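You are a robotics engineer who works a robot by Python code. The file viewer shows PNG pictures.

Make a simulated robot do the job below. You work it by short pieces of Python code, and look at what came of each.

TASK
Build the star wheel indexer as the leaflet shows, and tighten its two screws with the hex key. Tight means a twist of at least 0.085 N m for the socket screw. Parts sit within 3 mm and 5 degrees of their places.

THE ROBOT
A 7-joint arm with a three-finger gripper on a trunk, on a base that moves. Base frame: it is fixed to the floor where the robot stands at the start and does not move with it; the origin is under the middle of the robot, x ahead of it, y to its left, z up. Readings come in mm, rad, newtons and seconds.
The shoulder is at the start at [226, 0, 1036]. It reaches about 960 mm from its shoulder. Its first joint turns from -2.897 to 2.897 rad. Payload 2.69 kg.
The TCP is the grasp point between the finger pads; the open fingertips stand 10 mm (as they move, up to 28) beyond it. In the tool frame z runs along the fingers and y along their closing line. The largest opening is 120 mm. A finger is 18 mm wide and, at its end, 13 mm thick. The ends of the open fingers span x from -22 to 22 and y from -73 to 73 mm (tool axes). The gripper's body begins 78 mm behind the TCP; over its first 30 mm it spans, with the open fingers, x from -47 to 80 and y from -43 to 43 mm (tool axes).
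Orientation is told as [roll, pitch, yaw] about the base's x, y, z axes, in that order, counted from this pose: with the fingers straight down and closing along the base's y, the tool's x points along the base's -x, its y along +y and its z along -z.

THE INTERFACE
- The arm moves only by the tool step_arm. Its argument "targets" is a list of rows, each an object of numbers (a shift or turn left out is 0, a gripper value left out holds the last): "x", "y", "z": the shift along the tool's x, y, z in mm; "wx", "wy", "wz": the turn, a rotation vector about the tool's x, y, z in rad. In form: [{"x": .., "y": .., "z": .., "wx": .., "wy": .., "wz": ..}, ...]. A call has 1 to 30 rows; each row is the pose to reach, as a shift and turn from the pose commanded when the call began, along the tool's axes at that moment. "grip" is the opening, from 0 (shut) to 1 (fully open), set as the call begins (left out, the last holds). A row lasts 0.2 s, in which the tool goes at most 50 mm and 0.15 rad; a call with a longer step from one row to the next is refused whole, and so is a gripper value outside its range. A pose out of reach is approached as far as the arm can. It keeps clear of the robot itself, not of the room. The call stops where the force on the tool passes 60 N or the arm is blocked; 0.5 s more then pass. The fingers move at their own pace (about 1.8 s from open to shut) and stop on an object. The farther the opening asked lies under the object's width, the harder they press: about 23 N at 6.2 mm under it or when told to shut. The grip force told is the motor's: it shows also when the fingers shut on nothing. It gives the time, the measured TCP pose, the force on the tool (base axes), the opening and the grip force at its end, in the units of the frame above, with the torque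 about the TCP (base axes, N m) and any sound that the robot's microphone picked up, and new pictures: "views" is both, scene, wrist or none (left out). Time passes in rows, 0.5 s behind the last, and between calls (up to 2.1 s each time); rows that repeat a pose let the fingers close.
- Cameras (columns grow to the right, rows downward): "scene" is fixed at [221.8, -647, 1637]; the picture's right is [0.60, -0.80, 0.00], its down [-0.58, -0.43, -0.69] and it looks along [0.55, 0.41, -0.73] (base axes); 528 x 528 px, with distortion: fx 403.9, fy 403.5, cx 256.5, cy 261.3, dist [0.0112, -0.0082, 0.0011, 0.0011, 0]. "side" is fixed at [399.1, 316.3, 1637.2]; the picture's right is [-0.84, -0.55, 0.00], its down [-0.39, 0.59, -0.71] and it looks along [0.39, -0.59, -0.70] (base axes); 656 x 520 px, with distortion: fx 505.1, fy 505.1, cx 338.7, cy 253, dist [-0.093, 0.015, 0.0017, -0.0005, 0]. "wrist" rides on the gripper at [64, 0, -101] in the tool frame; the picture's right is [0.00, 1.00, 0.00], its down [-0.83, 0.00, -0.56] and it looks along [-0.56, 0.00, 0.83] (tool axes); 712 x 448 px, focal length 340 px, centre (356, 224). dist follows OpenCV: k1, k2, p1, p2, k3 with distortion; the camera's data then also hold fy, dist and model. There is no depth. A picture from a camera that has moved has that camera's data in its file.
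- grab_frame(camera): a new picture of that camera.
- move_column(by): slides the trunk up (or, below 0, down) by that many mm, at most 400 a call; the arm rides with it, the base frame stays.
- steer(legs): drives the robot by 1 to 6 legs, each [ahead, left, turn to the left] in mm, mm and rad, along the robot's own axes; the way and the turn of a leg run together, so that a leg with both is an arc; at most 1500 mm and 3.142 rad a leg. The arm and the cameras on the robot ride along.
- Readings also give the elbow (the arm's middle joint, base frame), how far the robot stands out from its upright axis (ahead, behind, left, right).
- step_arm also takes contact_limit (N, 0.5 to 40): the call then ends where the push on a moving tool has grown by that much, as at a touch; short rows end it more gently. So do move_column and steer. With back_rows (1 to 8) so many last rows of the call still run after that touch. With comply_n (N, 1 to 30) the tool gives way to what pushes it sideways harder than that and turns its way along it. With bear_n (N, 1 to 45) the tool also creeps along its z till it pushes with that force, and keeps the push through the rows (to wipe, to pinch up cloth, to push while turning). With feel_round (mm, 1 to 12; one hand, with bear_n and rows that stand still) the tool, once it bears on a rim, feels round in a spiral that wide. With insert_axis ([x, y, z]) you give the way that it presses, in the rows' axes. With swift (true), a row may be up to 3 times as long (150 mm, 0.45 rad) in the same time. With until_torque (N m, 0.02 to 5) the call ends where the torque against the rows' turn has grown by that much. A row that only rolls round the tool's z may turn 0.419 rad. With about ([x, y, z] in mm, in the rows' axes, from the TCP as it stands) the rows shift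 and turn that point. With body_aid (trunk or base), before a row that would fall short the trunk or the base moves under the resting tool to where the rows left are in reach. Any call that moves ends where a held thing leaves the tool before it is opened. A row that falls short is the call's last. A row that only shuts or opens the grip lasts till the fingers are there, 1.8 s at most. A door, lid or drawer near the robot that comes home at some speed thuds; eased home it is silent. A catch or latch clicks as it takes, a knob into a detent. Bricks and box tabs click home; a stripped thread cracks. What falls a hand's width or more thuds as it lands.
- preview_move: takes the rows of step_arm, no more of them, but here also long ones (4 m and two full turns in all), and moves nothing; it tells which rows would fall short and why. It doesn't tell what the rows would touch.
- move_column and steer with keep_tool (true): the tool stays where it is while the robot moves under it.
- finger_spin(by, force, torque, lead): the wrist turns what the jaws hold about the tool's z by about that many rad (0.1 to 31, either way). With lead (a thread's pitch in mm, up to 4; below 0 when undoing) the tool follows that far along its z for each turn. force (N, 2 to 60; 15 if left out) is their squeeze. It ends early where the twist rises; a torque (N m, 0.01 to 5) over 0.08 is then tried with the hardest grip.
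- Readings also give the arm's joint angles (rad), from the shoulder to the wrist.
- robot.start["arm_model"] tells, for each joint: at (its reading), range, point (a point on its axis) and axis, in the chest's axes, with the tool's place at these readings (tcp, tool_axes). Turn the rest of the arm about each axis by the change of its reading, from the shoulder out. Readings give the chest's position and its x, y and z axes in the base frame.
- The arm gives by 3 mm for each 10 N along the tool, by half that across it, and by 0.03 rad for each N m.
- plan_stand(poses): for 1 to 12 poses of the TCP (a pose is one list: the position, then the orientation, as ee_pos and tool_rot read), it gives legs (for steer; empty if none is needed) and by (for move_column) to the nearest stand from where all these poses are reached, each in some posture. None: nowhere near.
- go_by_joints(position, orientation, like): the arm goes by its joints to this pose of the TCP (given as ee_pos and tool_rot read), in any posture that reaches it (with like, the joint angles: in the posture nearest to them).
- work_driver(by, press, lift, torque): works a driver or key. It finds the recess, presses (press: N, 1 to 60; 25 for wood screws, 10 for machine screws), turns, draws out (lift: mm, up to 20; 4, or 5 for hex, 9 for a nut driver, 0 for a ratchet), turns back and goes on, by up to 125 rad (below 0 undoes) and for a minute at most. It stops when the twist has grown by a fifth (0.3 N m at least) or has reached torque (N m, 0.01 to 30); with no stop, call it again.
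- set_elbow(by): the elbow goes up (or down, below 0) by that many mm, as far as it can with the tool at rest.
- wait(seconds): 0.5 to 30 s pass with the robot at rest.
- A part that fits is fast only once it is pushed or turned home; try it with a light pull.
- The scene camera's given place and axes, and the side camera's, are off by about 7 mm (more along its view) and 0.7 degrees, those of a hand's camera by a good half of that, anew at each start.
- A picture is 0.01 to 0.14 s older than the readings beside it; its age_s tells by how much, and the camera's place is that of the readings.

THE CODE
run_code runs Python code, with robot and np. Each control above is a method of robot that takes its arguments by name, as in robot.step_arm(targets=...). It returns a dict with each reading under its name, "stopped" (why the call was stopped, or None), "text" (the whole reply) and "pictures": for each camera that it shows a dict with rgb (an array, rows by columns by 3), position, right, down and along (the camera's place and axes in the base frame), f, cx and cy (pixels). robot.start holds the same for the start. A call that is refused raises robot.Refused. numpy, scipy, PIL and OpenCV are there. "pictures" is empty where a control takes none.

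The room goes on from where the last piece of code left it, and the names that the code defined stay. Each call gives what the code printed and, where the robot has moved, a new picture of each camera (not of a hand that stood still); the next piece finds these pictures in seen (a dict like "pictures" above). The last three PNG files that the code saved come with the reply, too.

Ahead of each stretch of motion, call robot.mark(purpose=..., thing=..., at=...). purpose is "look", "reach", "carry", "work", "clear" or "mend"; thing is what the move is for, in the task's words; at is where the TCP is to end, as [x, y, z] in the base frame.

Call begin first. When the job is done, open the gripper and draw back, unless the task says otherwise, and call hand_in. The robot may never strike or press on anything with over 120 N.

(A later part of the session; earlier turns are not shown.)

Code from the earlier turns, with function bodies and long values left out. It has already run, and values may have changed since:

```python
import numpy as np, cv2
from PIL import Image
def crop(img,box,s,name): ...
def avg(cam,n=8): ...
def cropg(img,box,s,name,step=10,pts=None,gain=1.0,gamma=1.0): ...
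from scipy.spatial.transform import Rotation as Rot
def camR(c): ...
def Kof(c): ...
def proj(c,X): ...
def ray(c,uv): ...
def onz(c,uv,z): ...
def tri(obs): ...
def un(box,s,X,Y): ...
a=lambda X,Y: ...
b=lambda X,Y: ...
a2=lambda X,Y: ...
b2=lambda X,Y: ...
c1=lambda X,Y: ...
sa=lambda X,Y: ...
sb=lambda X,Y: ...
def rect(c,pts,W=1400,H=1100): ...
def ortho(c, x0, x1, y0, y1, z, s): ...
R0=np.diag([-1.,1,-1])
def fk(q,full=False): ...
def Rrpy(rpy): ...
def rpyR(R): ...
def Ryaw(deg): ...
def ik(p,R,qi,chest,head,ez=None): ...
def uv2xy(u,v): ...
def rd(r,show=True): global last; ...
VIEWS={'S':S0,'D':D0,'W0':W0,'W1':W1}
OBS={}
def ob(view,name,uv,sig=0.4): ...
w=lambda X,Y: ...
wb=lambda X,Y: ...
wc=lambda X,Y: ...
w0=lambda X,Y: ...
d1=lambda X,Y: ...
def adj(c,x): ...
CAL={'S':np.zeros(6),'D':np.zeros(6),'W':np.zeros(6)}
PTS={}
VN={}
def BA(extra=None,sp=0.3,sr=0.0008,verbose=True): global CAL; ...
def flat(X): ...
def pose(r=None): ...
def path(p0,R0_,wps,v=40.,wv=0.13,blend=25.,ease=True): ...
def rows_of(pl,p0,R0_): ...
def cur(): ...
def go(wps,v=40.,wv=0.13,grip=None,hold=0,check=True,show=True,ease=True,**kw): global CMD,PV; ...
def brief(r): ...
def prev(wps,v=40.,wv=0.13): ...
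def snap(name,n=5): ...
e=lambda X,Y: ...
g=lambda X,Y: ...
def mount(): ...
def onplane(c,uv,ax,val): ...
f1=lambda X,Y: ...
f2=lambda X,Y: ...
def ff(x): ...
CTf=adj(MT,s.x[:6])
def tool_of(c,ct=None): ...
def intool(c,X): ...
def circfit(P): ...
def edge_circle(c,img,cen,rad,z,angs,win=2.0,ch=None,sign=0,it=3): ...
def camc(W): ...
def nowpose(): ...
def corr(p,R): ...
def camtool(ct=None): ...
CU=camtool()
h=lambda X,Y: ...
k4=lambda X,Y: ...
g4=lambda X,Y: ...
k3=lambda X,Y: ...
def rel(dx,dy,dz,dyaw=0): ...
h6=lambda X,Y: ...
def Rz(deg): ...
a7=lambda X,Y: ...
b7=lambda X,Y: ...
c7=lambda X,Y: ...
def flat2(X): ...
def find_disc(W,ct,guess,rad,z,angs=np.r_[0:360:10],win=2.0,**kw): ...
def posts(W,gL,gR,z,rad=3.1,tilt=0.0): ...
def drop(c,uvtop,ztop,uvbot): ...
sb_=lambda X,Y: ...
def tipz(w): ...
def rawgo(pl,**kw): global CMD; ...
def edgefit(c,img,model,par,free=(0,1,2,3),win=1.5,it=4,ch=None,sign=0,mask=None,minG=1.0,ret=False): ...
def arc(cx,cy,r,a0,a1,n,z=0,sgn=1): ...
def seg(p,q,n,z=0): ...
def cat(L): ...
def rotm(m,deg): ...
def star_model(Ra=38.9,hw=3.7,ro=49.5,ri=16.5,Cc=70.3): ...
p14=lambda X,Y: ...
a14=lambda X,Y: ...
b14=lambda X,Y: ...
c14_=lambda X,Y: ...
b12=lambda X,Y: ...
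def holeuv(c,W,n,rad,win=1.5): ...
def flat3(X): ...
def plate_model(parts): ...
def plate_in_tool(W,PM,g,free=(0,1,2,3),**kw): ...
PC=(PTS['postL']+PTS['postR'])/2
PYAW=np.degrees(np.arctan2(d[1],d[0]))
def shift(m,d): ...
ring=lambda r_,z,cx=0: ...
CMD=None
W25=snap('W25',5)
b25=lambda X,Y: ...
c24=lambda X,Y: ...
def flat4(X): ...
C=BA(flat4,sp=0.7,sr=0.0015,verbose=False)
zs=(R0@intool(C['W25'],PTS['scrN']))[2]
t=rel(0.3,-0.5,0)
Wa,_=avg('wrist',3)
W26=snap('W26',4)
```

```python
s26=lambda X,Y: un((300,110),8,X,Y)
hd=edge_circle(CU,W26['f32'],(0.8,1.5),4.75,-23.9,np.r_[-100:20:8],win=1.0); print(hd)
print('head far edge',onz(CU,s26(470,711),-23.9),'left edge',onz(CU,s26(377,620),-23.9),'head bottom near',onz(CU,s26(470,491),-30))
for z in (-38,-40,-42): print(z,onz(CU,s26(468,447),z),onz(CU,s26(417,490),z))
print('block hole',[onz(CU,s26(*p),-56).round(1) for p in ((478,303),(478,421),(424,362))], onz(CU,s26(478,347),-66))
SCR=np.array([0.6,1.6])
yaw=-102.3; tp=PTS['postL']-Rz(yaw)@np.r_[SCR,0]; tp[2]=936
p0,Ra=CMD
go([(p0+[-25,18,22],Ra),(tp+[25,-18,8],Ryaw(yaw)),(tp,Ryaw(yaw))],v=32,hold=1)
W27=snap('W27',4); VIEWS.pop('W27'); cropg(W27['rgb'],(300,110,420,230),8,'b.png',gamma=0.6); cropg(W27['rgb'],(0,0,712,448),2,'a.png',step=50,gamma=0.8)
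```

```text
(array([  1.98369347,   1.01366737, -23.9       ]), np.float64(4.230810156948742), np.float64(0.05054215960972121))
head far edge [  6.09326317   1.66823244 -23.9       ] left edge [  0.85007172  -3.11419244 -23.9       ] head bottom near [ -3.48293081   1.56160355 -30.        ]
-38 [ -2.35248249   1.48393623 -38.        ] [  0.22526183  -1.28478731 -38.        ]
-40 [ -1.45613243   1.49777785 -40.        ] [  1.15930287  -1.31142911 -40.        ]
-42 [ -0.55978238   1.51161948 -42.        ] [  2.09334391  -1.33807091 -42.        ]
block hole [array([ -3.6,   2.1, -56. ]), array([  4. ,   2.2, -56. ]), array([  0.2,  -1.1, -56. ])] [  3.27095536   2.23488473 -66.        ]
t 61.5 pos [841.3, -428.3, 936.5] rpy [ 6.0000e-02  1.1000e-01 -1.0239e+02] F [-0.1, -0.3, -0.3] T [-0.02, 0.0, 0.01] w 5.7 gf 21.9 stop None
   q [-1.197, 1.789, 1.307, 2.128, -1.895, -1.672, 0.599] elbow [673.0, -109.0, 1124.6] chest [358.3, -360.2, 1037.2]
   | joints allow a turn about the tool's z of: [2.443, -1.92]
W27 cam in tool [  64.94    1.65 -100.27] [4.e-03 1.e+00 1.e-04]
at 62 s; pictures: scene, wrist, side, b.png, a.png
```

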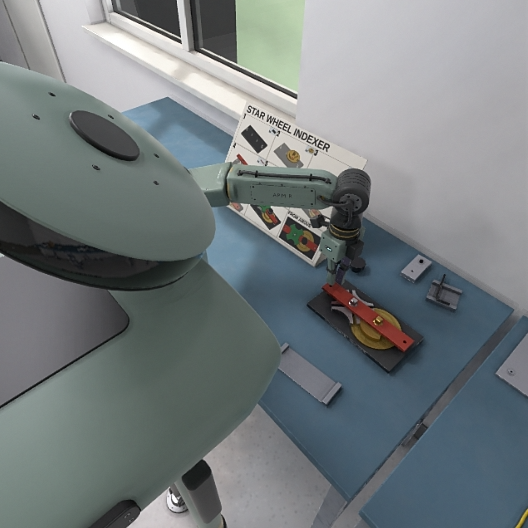

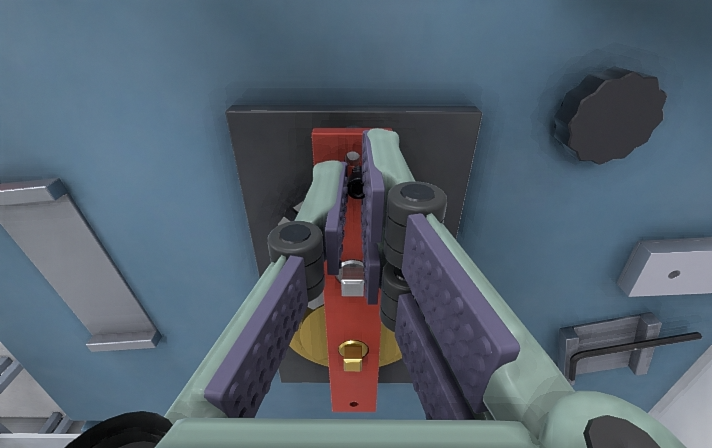

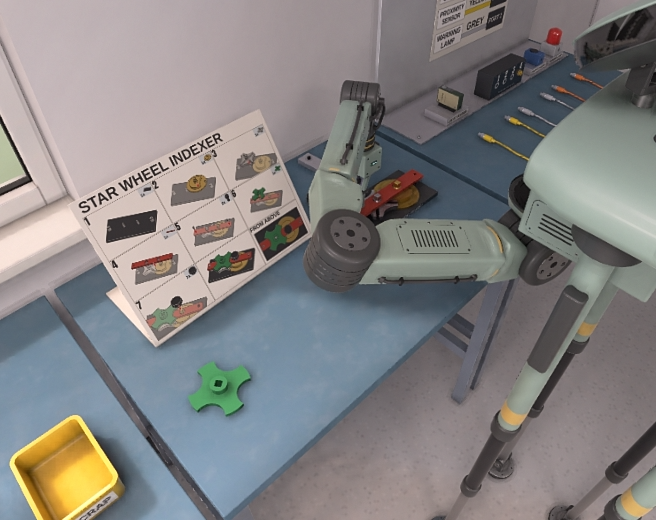

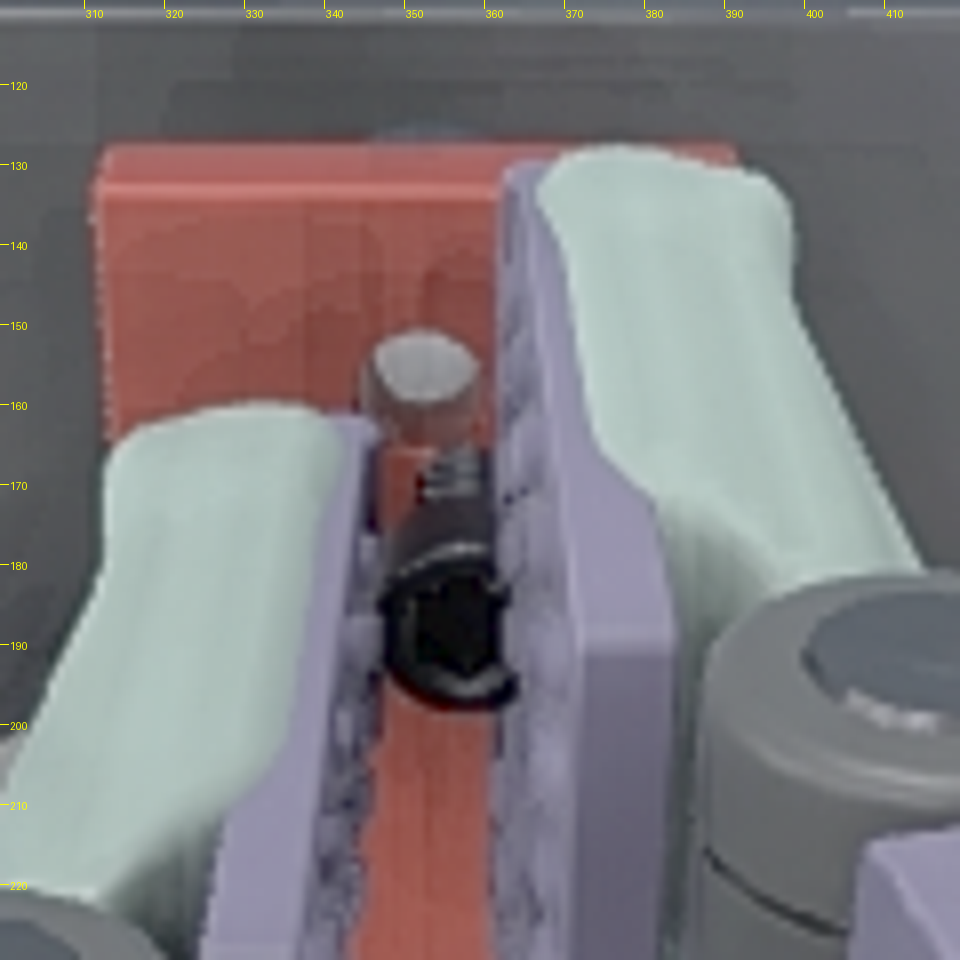

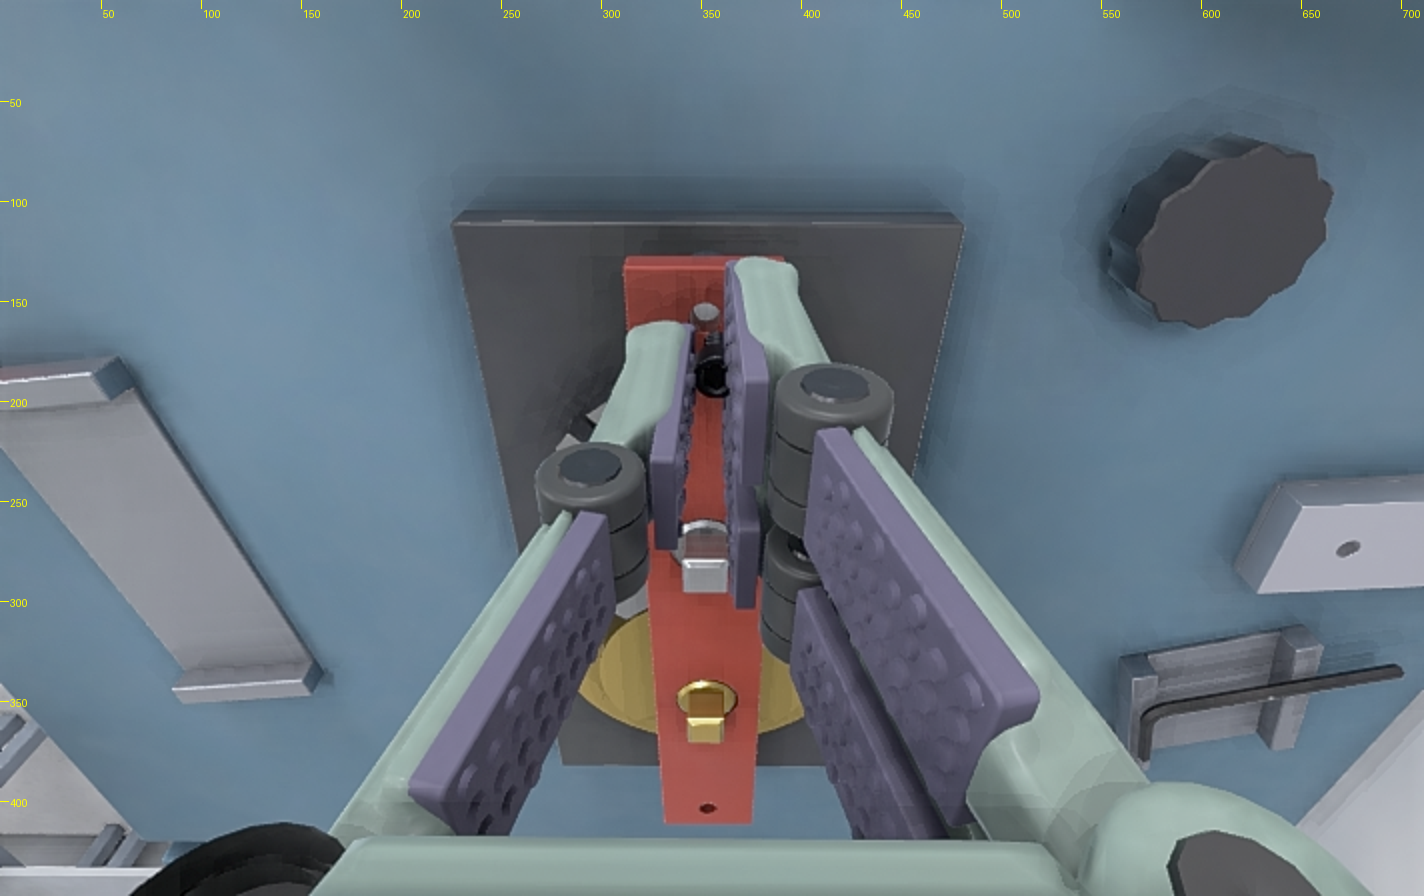

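```python
PM4=cat([seg((-120.1,60),(-120.1,-60),14),seg((-115,64.6),(-70,64.6),8),seg((-70,-64.6),(-115,-64.6),8),seg((120.1,-55),(120.1,-25),5),seg((120.1,25),(120.1,45),4),arc(105.1,0,3.3,0,340,12,z=27),arc(35.25,0,56.1,-80,-35,6,z=5.2)])
for fr in ((0,1,2,3),(0,1,2,3,4,5)):
    par,T,o=plate_in_tool(W27,PM4,[105,-1,-75,0,0,0],free=fr); print(par.round(2),o[1],T((-105.1,0,27)).round(2))
zb=T((-105.1,0,27))[2]
print([onz(CU,s26(*p),zb).round(2) for p in ((420,331),(420,448),(360,388),(480,388))])
print(edge_circle(CU,W27['f32'],(0,-1),3.3,zb,np.r_[0:360:12],win=1.2,ch=[1,-1,0]))
print('end',onz(CU,s26(300,190),zb),'side',onz(CU,s26(100,300),zb))
cropg(W27['rgb'],(210,90,500,430),3.5,'a.png',pts=o[3],step=20)
```

```text
[104.49  -0.43 -74.43   0.34   0.     0.  ] 0.23938379498317383 [ -0.61  -1.06 -47.43]
[ 1.0447e+02 -4.1000e-01 -7.4430e+01  2.0000e-01 -5.0000e-01  7.0000e-02] 0.14304161845136623 [ -0.6   -0.55 -47.3 ]
[array([ -5.25,  -1.25, -47.3 ]), array([  1.91,  -1.24, -47.3 ]), array([ -1.77,  -4.69, -47.3 ]), array([ -1.84,   2.19, -47.3 ])]
(array([ -1.06181277,  -0.98663238, -47.30451918]), np.float64(4.1913303421348775), np.float64(0.47595917368889684))
end [-13.33531549  -7.86599511 -47.30451918] side [ -6.89933067 -19.26149217 -47.30451918]
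at 62 s; pictures: a.png
```

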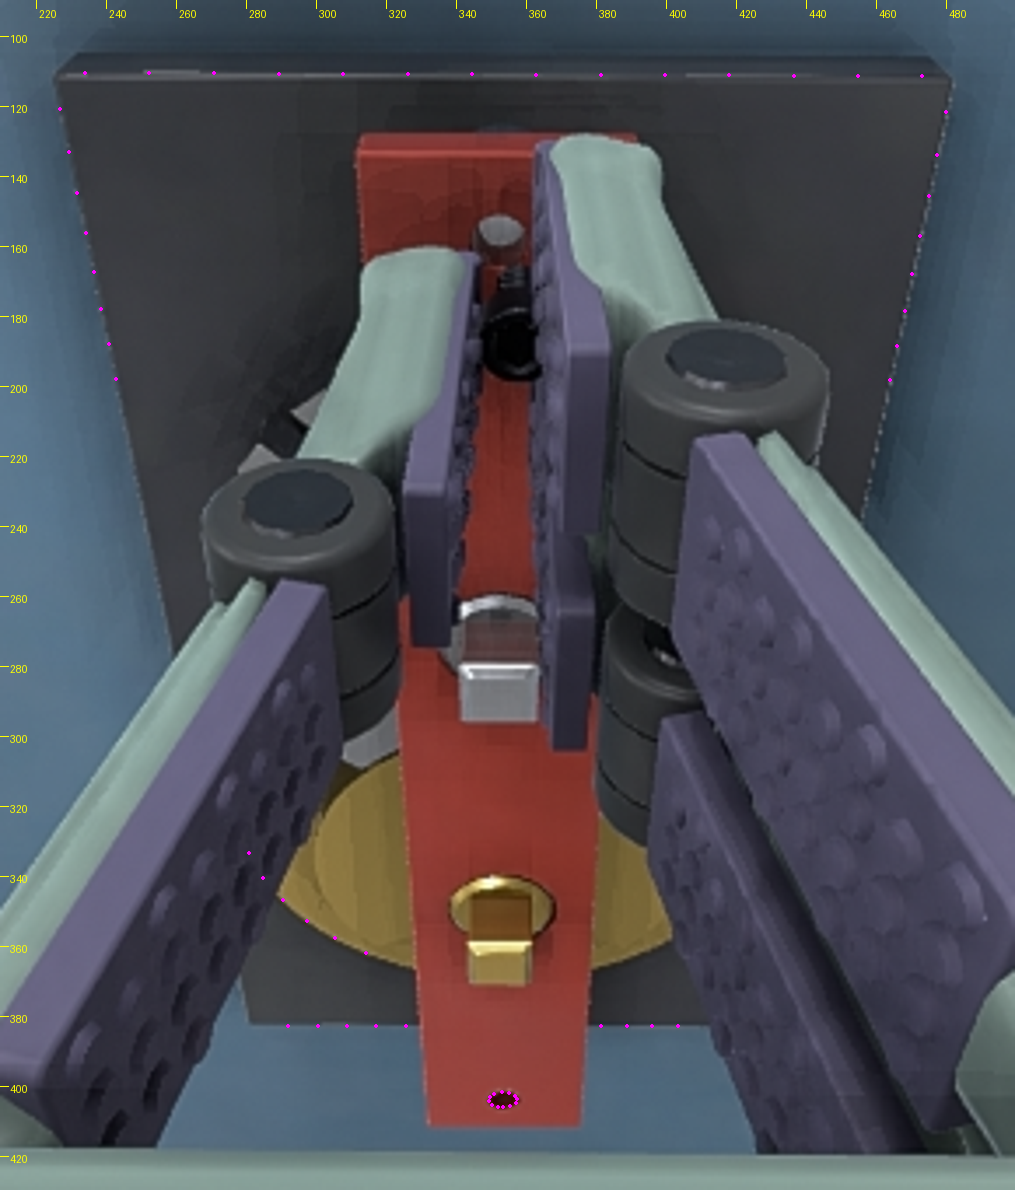

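```python
print(onz(CU,s26(422,124),-74.4), onz(CU,s26(422,144),-54.7))
cropg(W27['rgb'],(335,118,370,175),18,'a.png',gamma=0.9,step=5)
print([onz(CU,p,-74.4).round(2) for p in ((226,111.5),(481.5,112.3),(280.5,382),(352,110.6))])
```

```text
[ -8.41267471  -1.48933049 -74.4       ] [-13.54454914  -1.25577836 -54.7       ]
[array([-14.63, -65.05, -74.4 ]), array([-15.49,  63.46, -74.4 ]), array([224.27, -65.17, -74.4 ]), array([-15.69,  -1.63, -74.4 ])]
at 62 s; pictures: a.png
```

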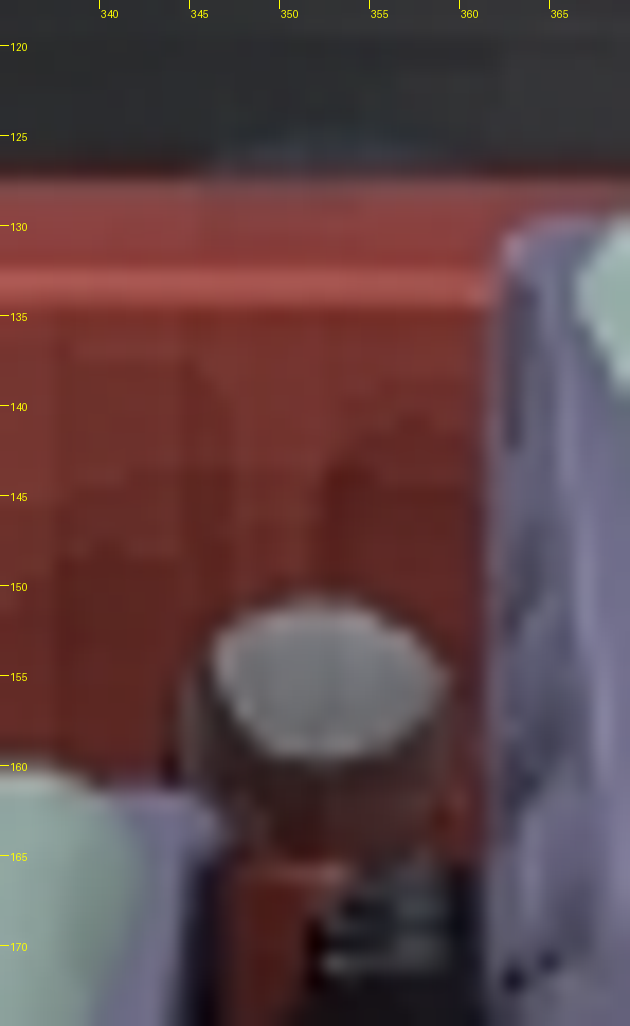

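```python
go([rel(-2.3,-2.7,-3.5)],v=4,hold=1)
W28=snap('W28',4); VIEWS.pop('W28')
par,T,o=plate_in_tool(W28,PM4,[106.8,2.2,-71,0.2,-0.4,0],free=(0,1,2,3,4,5)); print(par.round(2),o[1],T((-105.1,0,27)).round(2),T((-105.1,0,19.7)).round(2))
cropg(W28['rgb'],(330,120,385,205),12,'a.png',gamma=0.7,step=5)
```

```text
t 62.4 pos [840.3, -425.6, 934.1] rpy [-6.0000e-02  1.1000e-01 -1.0239e+02] F [-1.0, -0.8, 0.0] T [-0.01, 0.01, -0.01] w 5.7 gf 22.5 stop None
   q [-1.208, 1.782, 1.311, 2.138, -1.89, -1.67, 0.6] elbow [672.0, -104.5, 1121.7] chest [358.4, -360.3, 1037.1]
   | joints allow a turn about the tool's z of: [2.443, -1.92]
W28 cam in tool [ 63.44  -1.19 -98.57] [ 0.0047  1.     -0.001 ]
[106.85   2.26 -70.98   0.16  -0.42   0.15] 0.157079553558722 [  1.83   2.17 -43.71] [  1.81   2.11 -51.01]
at 62 s; pictures: scene, wrist, side, a.png
```

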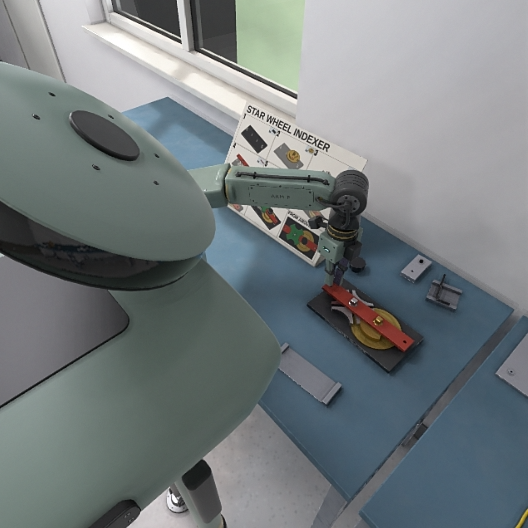

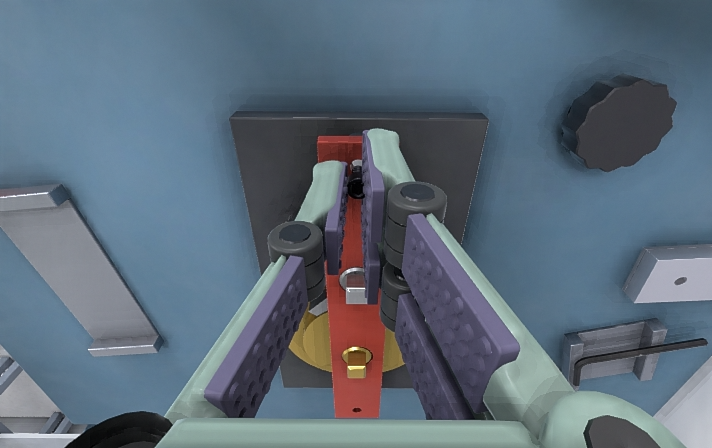

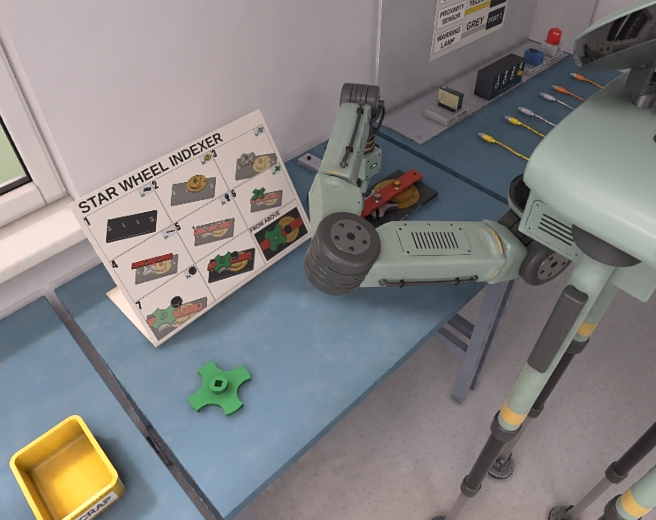

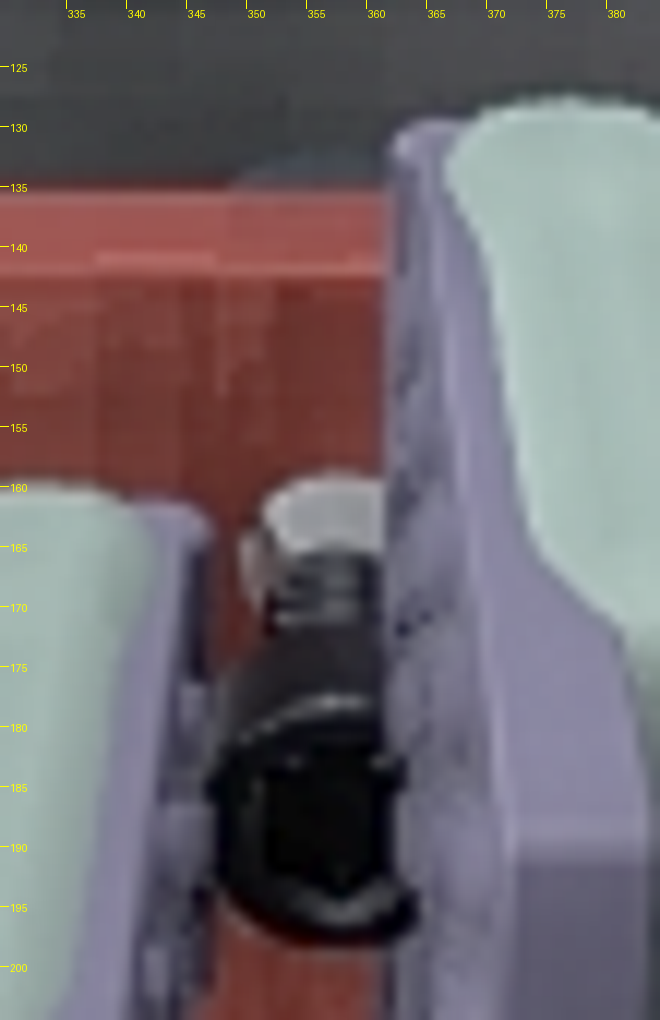

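```python
go([rel(0,0.1,-13.5)],v=2,contact_limit=4)
W29=snap('W29',4); VIEWS.pop('W29')
dz=934.1-last['ee_pos'][2]
par,T,o=plate_in_tool(W29,PM4,[106.8,2.2,-70.5+dz,0.2,-0.4,0.1],free=(0,1,2,3,4,5)); print(par.round(2),o[1],T((-105.1,0,27)).round(2),T((-105.1,0,19.7)).round(2))
cropg(W29['rgb'],(330,120,385,205),12,'a.png',gamma=0.7,step=5)
```

```text
t 64.6 pos [838.5, -426.2, 920.6] rpy [  -0.11   -0.46 -102.62] F [0.5, -4.8, -0.1] T [-0.01, 0.02, 0.0] w 5.7 gf 22.9 stop stopped in row 8: the force on the tool changed by as much as was asked; the commanded pose now lies on the row's line, as far along as the tool got
   q [-1.21, 1.761, 1.332, 2.15, -1.866, -1.656, 0.6] elbow [675.1, -105.4, 1113.2] chest [358.3, -360.4, 1037.2]
   | joints allow a turn about the tool's z of: [2.443, -2.269]
   | stopped in row 8: the force on the tool changed by as much as was asked; the commanded pose now lies on the row's line, as far along as the tool got
W29 cam in tool [  64.07    1.67 -101.52] [ 0.0057  1.     -0.0017]
[105.08   1.62 -58.09   0.75   2.33  -0.15] 0.31505173585809676 [ -0.08  -0.86 -31.44] [ -0.06  -0.56 -38.74]
at 65 s; pictures: scene, wrist, side, a.png
```

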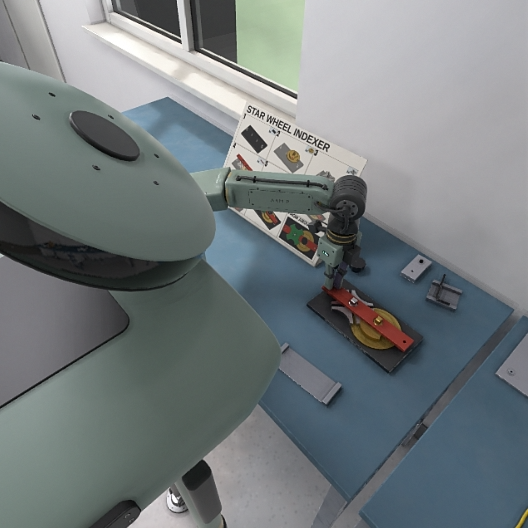

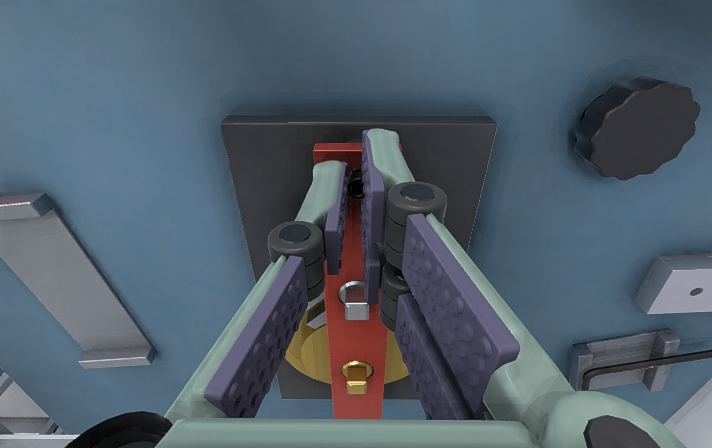

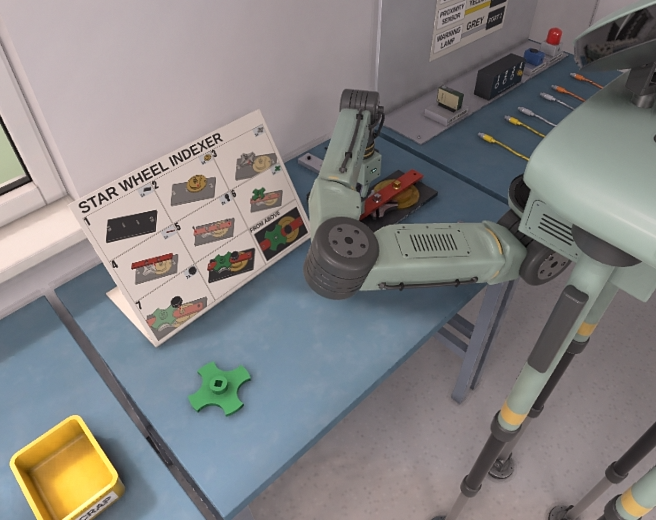

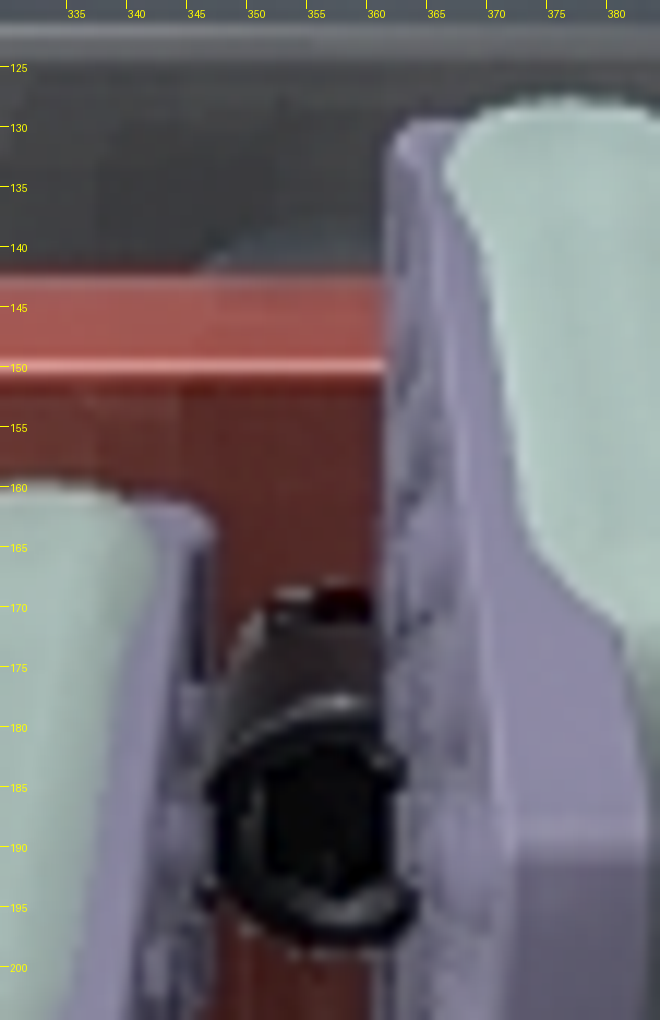

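```python
PM5=cat([seg((-120.1,60),(-120.1,-60),14),seg((-115,64.6),(-70,64.6),8),seg((-70,-64.6),(-115,-64.6),8),seg((120.1,-55),(120.1,-25),5),seg((120.1,25),(120.1,45),4),arc(35.25,0,56.1,-60,-30,6,z=5.2),arc(35.25,0,56.1,30,50,4,z=5.2)])
for W,z0 in ((W28,-71),(W29,-58)):
  for fr in ((0,1,2,3),(0,1,2,3,4,5)):
    par,T,o=plate_in_tool(W,PM5,[106.3,2.2,z0,0.4,-0.4,0.1],free=fr); print(par.round(2),o[1],T((-105.1,0,27)).round(2),T((-105.1,0,19.7)).round(2))
cropg(W29['rgb'],(210,90,510,430),3.5,'a.png',pts=o[3],step=20)
print(onz(CU,(352,150.3),-31.2),onz(CU,(356,168),-31.2))
```

```text
[ 1.0678e+02  2.1100e+00 -7.1020e+01  6.0000e-02 -4.0000e-01  1.0000e-01] 0.17001803906844487 [  1.73   2.18 -43.84] [  1.72   2.13 -51.14]
[ 1.0682e+02  2.0700e+00 -7.0940e+01  9.0000e-02 -2.3000e-01  1.2000e-01] 0.18437992747312248 [  1.78   2.01 -43.72] [  1.77   1.98 -51.02]
[ 1.052e+02  2.320e+00 -5.937e+01  3.800e-01 -4.000e-01  1.000e-01] 0.29469777129042407 [  0.15   1.8  -32.18] [  0.13   1.75 -39.48]
[ 1.0514e+02  1.9100e+00 -5.9510e+01  9.0000e-02 -4.4000e-01  4.3000e-01] 0.12280821562888093 [  0.25   1.96 -31.71] [  0.2    1.9  -39.01]
[-11.92836522  -1.05754155 -31.2       ] [ -4.21444485   0.620608   -31.2       ]
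at 65 s; pictures: a.png
```

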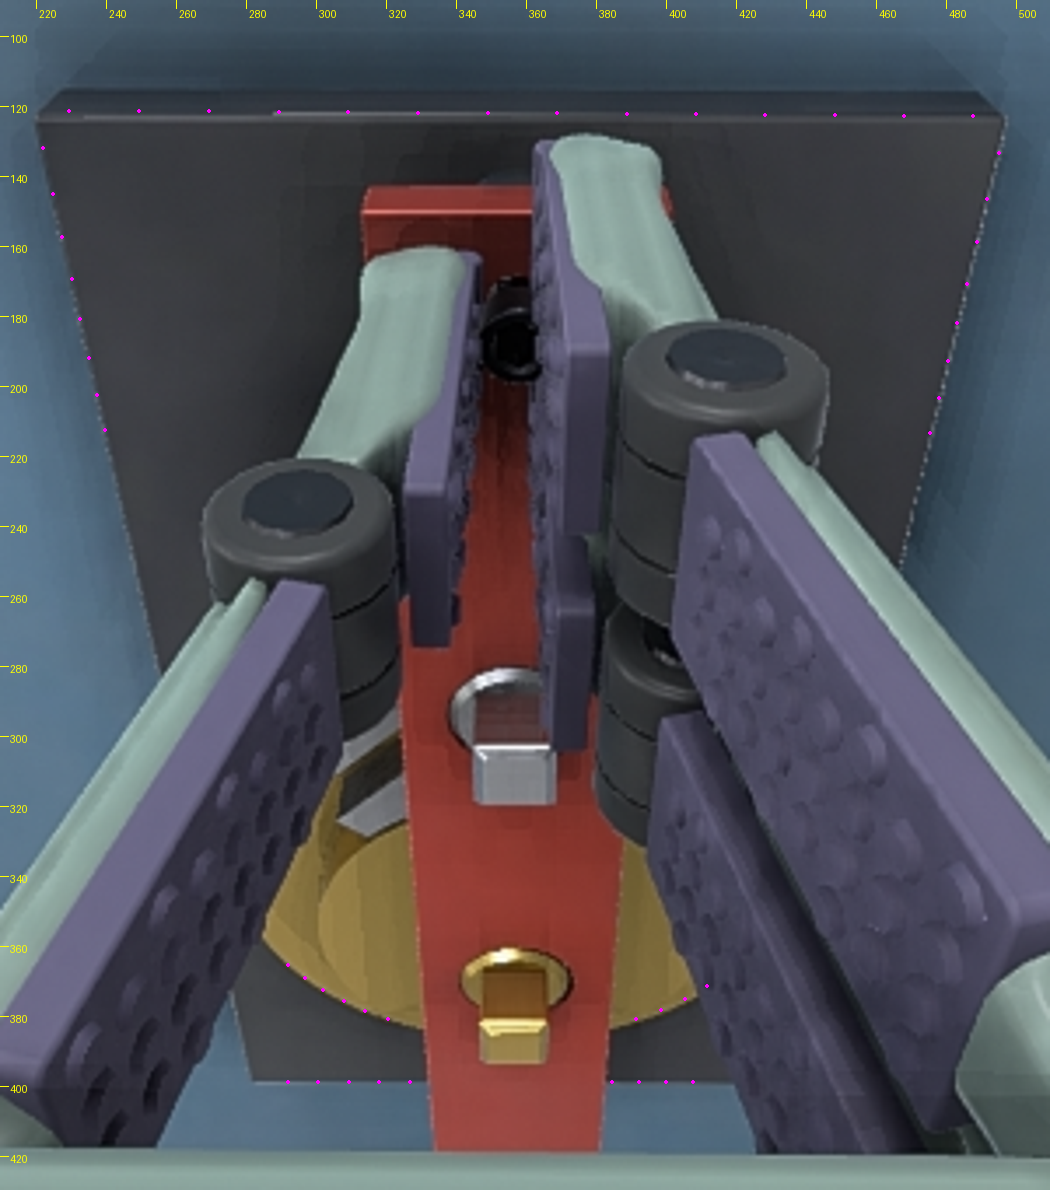

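```python
def ramp(total,step=0.40):
    n=max(int(np.ceil(abs(total)/step+0.5)),2); w=np.ones(n); w[0]=w[-1]=0.75
    while abs(total)*w.max()/w.sum()>step: n+=1; w=np.ones(n); w[0]=w[-1]=0.75
    return np.cumsum(w)/w.sum()
def spin(total,about,dz=0.,dxy=(0,0),step=0.40,pre=0,**kw):
    global CMD
    s=np.r_[np.zeros(pre),ramp(total,step)]
    rows=[dict(wz=float(total*k),z=float(dz*k),x=float(dxy[0]*k),y=float(dxy[1]*k)) for k in s]
    r=rd(robot.step_arm(targets=rows,about=[float(a) for a in about],**kw),False); CMD=None; brief(r); return r
robot.mark(purpose='work',thing='first socket screw',at=[839,-427,917])
go([rel(0.8,0,-1.0)],v=2,hold=1,ease=False)
AB=[-0.2,1.7,0]
try: spin(2.35,AB,bear_n=3)
except robot.Refused as ex: print('refused',ex)
```

```text
t 65.1 pos [838.5, -426.2, 920.6] rpy [  -0.11   -0.46 -102.62] F [-0.4, -4.8, -0.3] T [-0.08, 0.05, 0.02] w 5.7 gf 22.6 stop None
   q [-1.21, 1.761, 1.332, 2.15, -1.866, -1.656, 0.6] elbow [676.7, -102.2, 1113.5] chest [358.3, -360.4, 1037.2]
   | joints allow a turn about the tool's z of: [2.443, -2.269]
t 67.0 pos [843.8, -425.1, 919.9] rpy [  0.34   0.   123.01] F [1.0, -5.6, 2.6] T [-0.07, -0.02, 0.04] w 5.7 gf 22.7 stop None
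   q [-1.115, 1.484, 1.18, 2.14, -1.717, -1.943, 2.887] elbow [705.1, -118.5, 1020.5] chest [358.2, -360.5, 1037.2]
   | joints allow a turn about the tool's z of: [0.0, -5.585]
at 67 s; pictures: scene, wrist, side
```

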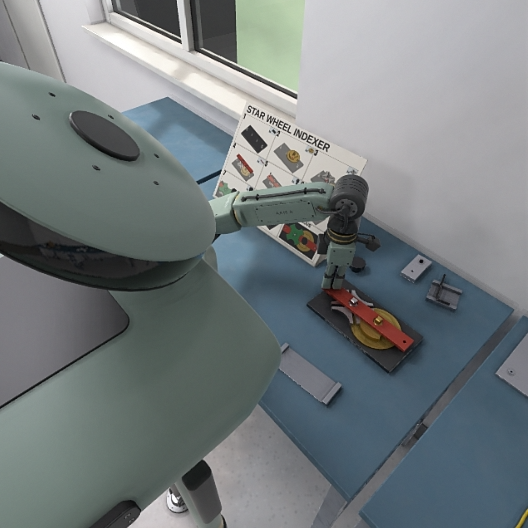

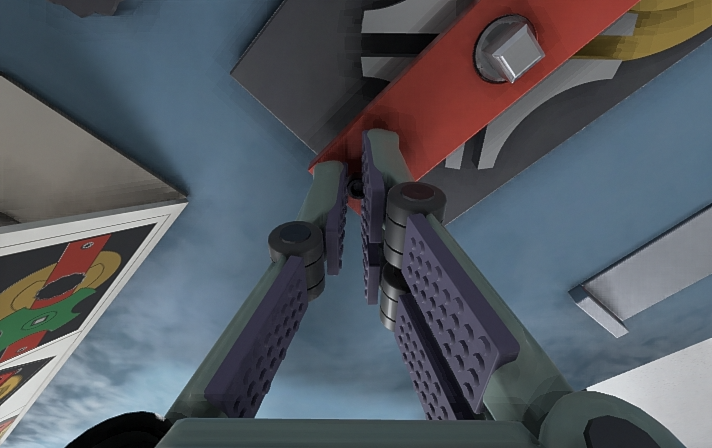

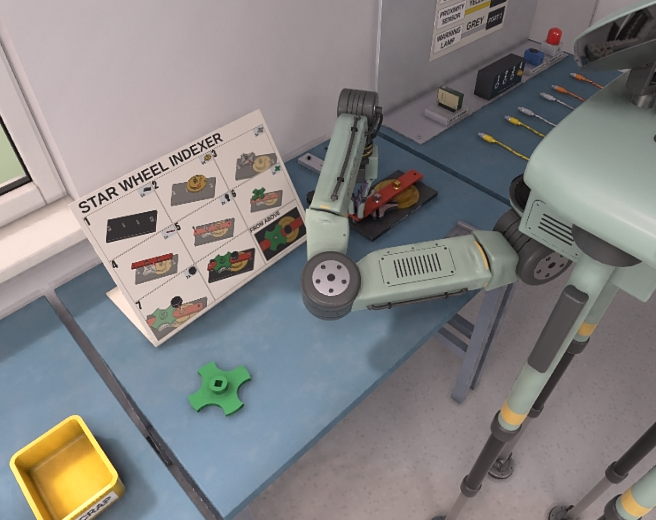

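```python
W30=snap('W30',4); VIEWS.pop('W30')
def plate_guess(W):
    c=camc(W); p,R=tool_of(c); Ru=R@R0
    Rp=Ru.T@Rz(PYAW); e_=Rot.from_matrix(Rp).as_euler('zxy',degrees=True)
    return np.r_[Ru.T@(np.r_[PC[:2],PC[2]-19.7]-p),e_]
PC=(PTS['postL']+PTS['postR'])/2; d=PTS['postR']-PTS['postL']; PYAW=np.degrees(np.arctan2(d[1],d[0]))
g=plate_guess(W30); print(g.round(2))
PM6=cat([seg((-120.1,62),(-120.1,25),8),seg((-115,64.6),(-70,64.6),8),seg((-100,-64.6),(0,-64.6),14),shift(arc(0,-70.3,38.9,90-35,90+35,14,sgn=-1),(-35.25,0,16.4)),arc(-35.25,0,10.6,120,300,14,z=27),seg((-85,-18.1),(-20,-18.1),8,z=27),seg((-30,18.1),(-85,18.1),8,z=27)])
for fr in ((0,1,2,3),(0,1,2,3,4,5)):
    par,T,o=plate_in_tool(W30,PM6,g,free=fr); print(par.round(2),o[1],T((-105.1,0,27)).round(2),T((-105.1,0,19.7)).round(2))
cropg(W30['rgb'],(210,0,650,260),3,'a.png',pts=o[3],step=20,gamma=0.8)
cropg(W30['rgb'],(330,120,385,205),12,'b.png',gamma=0.6,step=5)
```

```text
W30 cam in tool [  64.35    0.68 -100.7 ] [5.3e-03 1.0e+00 2.0e-04]
[-75.07  75.24 -58.6  134.7   -0.26  -0.25]
[-73.85  76.43 -58.66 134.42  -0.26  -0.25] 0.446402562513096 [ -0.42   1.48 -31.  ] [ -0.39   1.45 -38.3 ]
[-7.3750e+01  7.6670e+01 -5.8990e+01  1.3434e+02 -8.3000e-01  3.0000e-02] 0.19650809321087837 [ -0.28   1.9  -30.94] [ -0.28   1.79 -38.24]
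at 67 s; pictures: a.png, b.png
```

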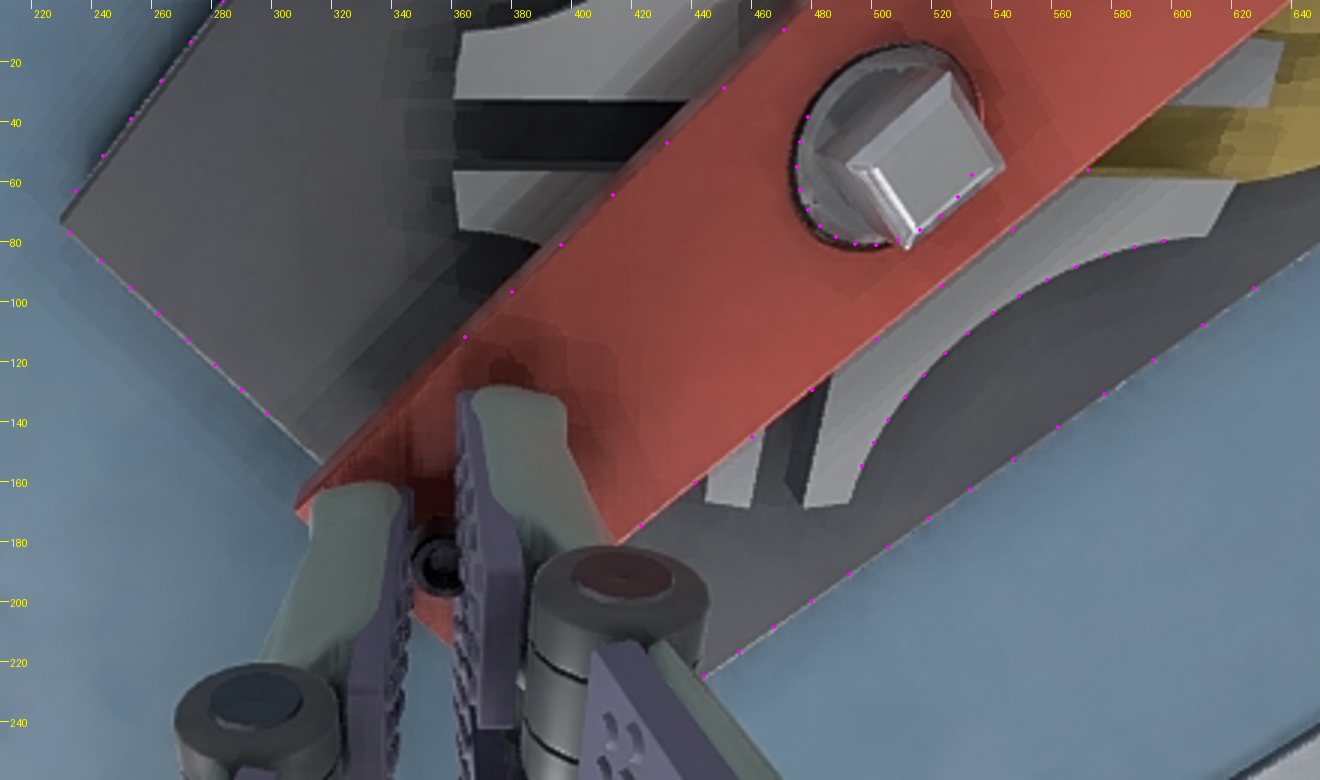

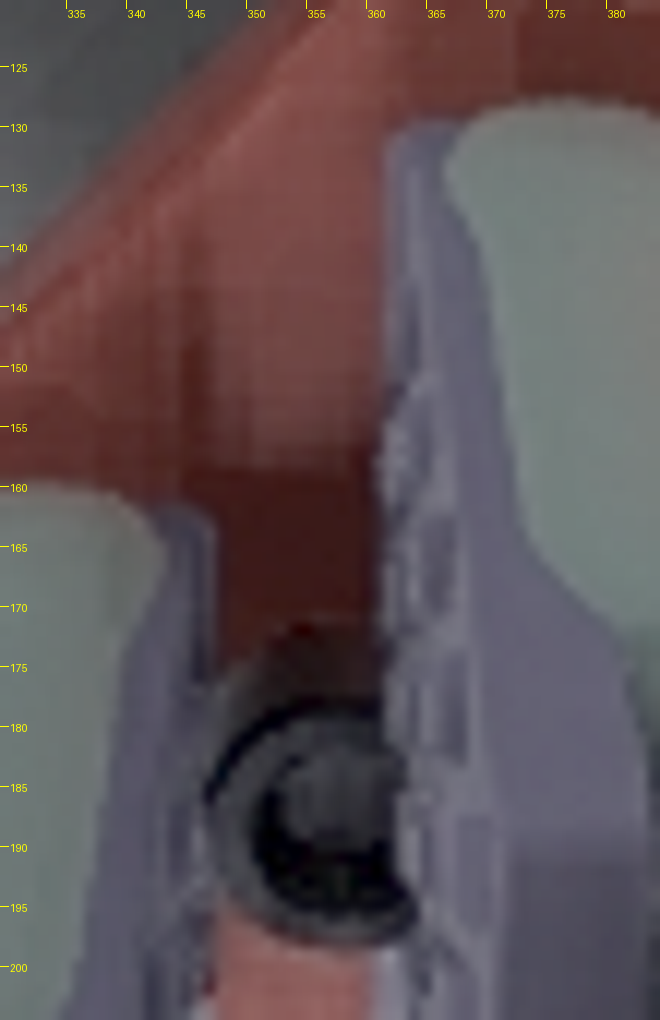

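```python
def base2tool(v): return pose()[1].T@np.array(v,float)
def back(total,dbase=(0,0,0),w=14.5):
    d=base2tool(dbase); return spin(-total,AB,dz=d[2],dxy=d[:2],pre=1,grip=w/120)
def plate_all(W,zb=27):
    g=plate_guess(W)
    full=cat([seg((-120.1,62),(-120.1,-62),16),seg((120.1,-62),(120.1,62),16),seg((-117,64.6),(117,64.6),30),seg((117,-64.6),(-117,-64.6),30),seg((-110,-18.1),(110,-18.1),22,z=27),seg((110,18.1),(-110,18.1),22,z=27)])
    m=fingermask(W)
    o=edgefit(CU,W['f32'],full,g,free=(0,1,2,3),win=2.5,it=4,mask=m,minG=4)
    o=edgefit(CU,W['f32'],full,o[0],free=(0,1,2,3,4,5),win=1.2,it=3,mask=m,minG=4)
    par=o[0]; R=Rot.from_euler('zxy',np.radians(par[3:6])).as_matrix()
    return par,(lambda X: R@np.array(X,float)+par[:3]),o
def fingermask(W):
    w_=W['width']; m=np.zeros((448,712),np.uint8); m[415:]=1; tz=tipz(w_)-1
    for sd,(x0,x1) in ((-1,(-10,10)),(1,(-23,23))):
        for (ya,yb,za,zb_) in ((w_/2-1,w_/2+16,tz,tz-47),(w_/2+2,w_/2+27,tz-45,tz-68)):
            P=[[x,sd*y,z] for x in(x0,x1) for y in(ya,yb) for z in(za,zb_)]
            cv2.fillConvexPoly(m,cv2.convexHull(proj(CTf,P).astype(np.int32)),1)
        P=[[x,sd*y,tz-55] for x in(x0,x1) for y in(w_/2-1,w_/2+26)]+[[x,sd*y,-80] for x in(x0,x1) for y in(12,42)]
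        cv2.fillConvexPoly(m,cv2.convexHull(proj(CTf,P).astype(np.int32)),1)
    return cv2.dilate(m,np.ones((5,5),np.uint8))
def look(side=-1,name='a.png',n=3):
    W,_=avg('wrist',n); W['width']=last['width']; par,T,o=plate_all(W)
    print('plate',par.round(2),round(o[1],2),o[2],'hole',T((side*105.1,0,27)).round(2))
    im1=cropg(W['rgb'],(0,0,712,448),1.3,name,pts=o[3],step=0,gamma=0.8); im2=cropg(W['rgb'],(330,150,385,215),9,name,gamma=0.55,step=5)
    im=Image.new('RGB',(im1.width+im2.width,max(im1.height,im2.height))); im.paste(im1,(0,0)); im.paste(im2,(im1.width,0)); im.save(name)
    return W,T
back(4.5,(0.15,-0.9,1.4))
W31,T=look()
```

```text
t 70.8 pos [840.4, -428.0, 921.0] rpy [ 0.11  0.06 20.8 ] F [-1.5, -0.1, 0.2] T [-0.02, -0.02, 0.0] w 14.8 gf 0.0 stop None
   q [-1.227, 1.904, 1.403, 2.145, -1.941, -1.527, -1.513] elbow [664.4, -110.8, 1160.9] chest [358.4, -360.2, 1036.8]
   | joints allow a turn about the tool's z of: [4.538, -1.222]
plate [ -54.97  -88.08  -60.52 -122.41    0.57   -0.73] 0.17 46 hole [  1.01   0.37 -31.92]
at 71 s; pictures: scene, wrist, side, a.png
```

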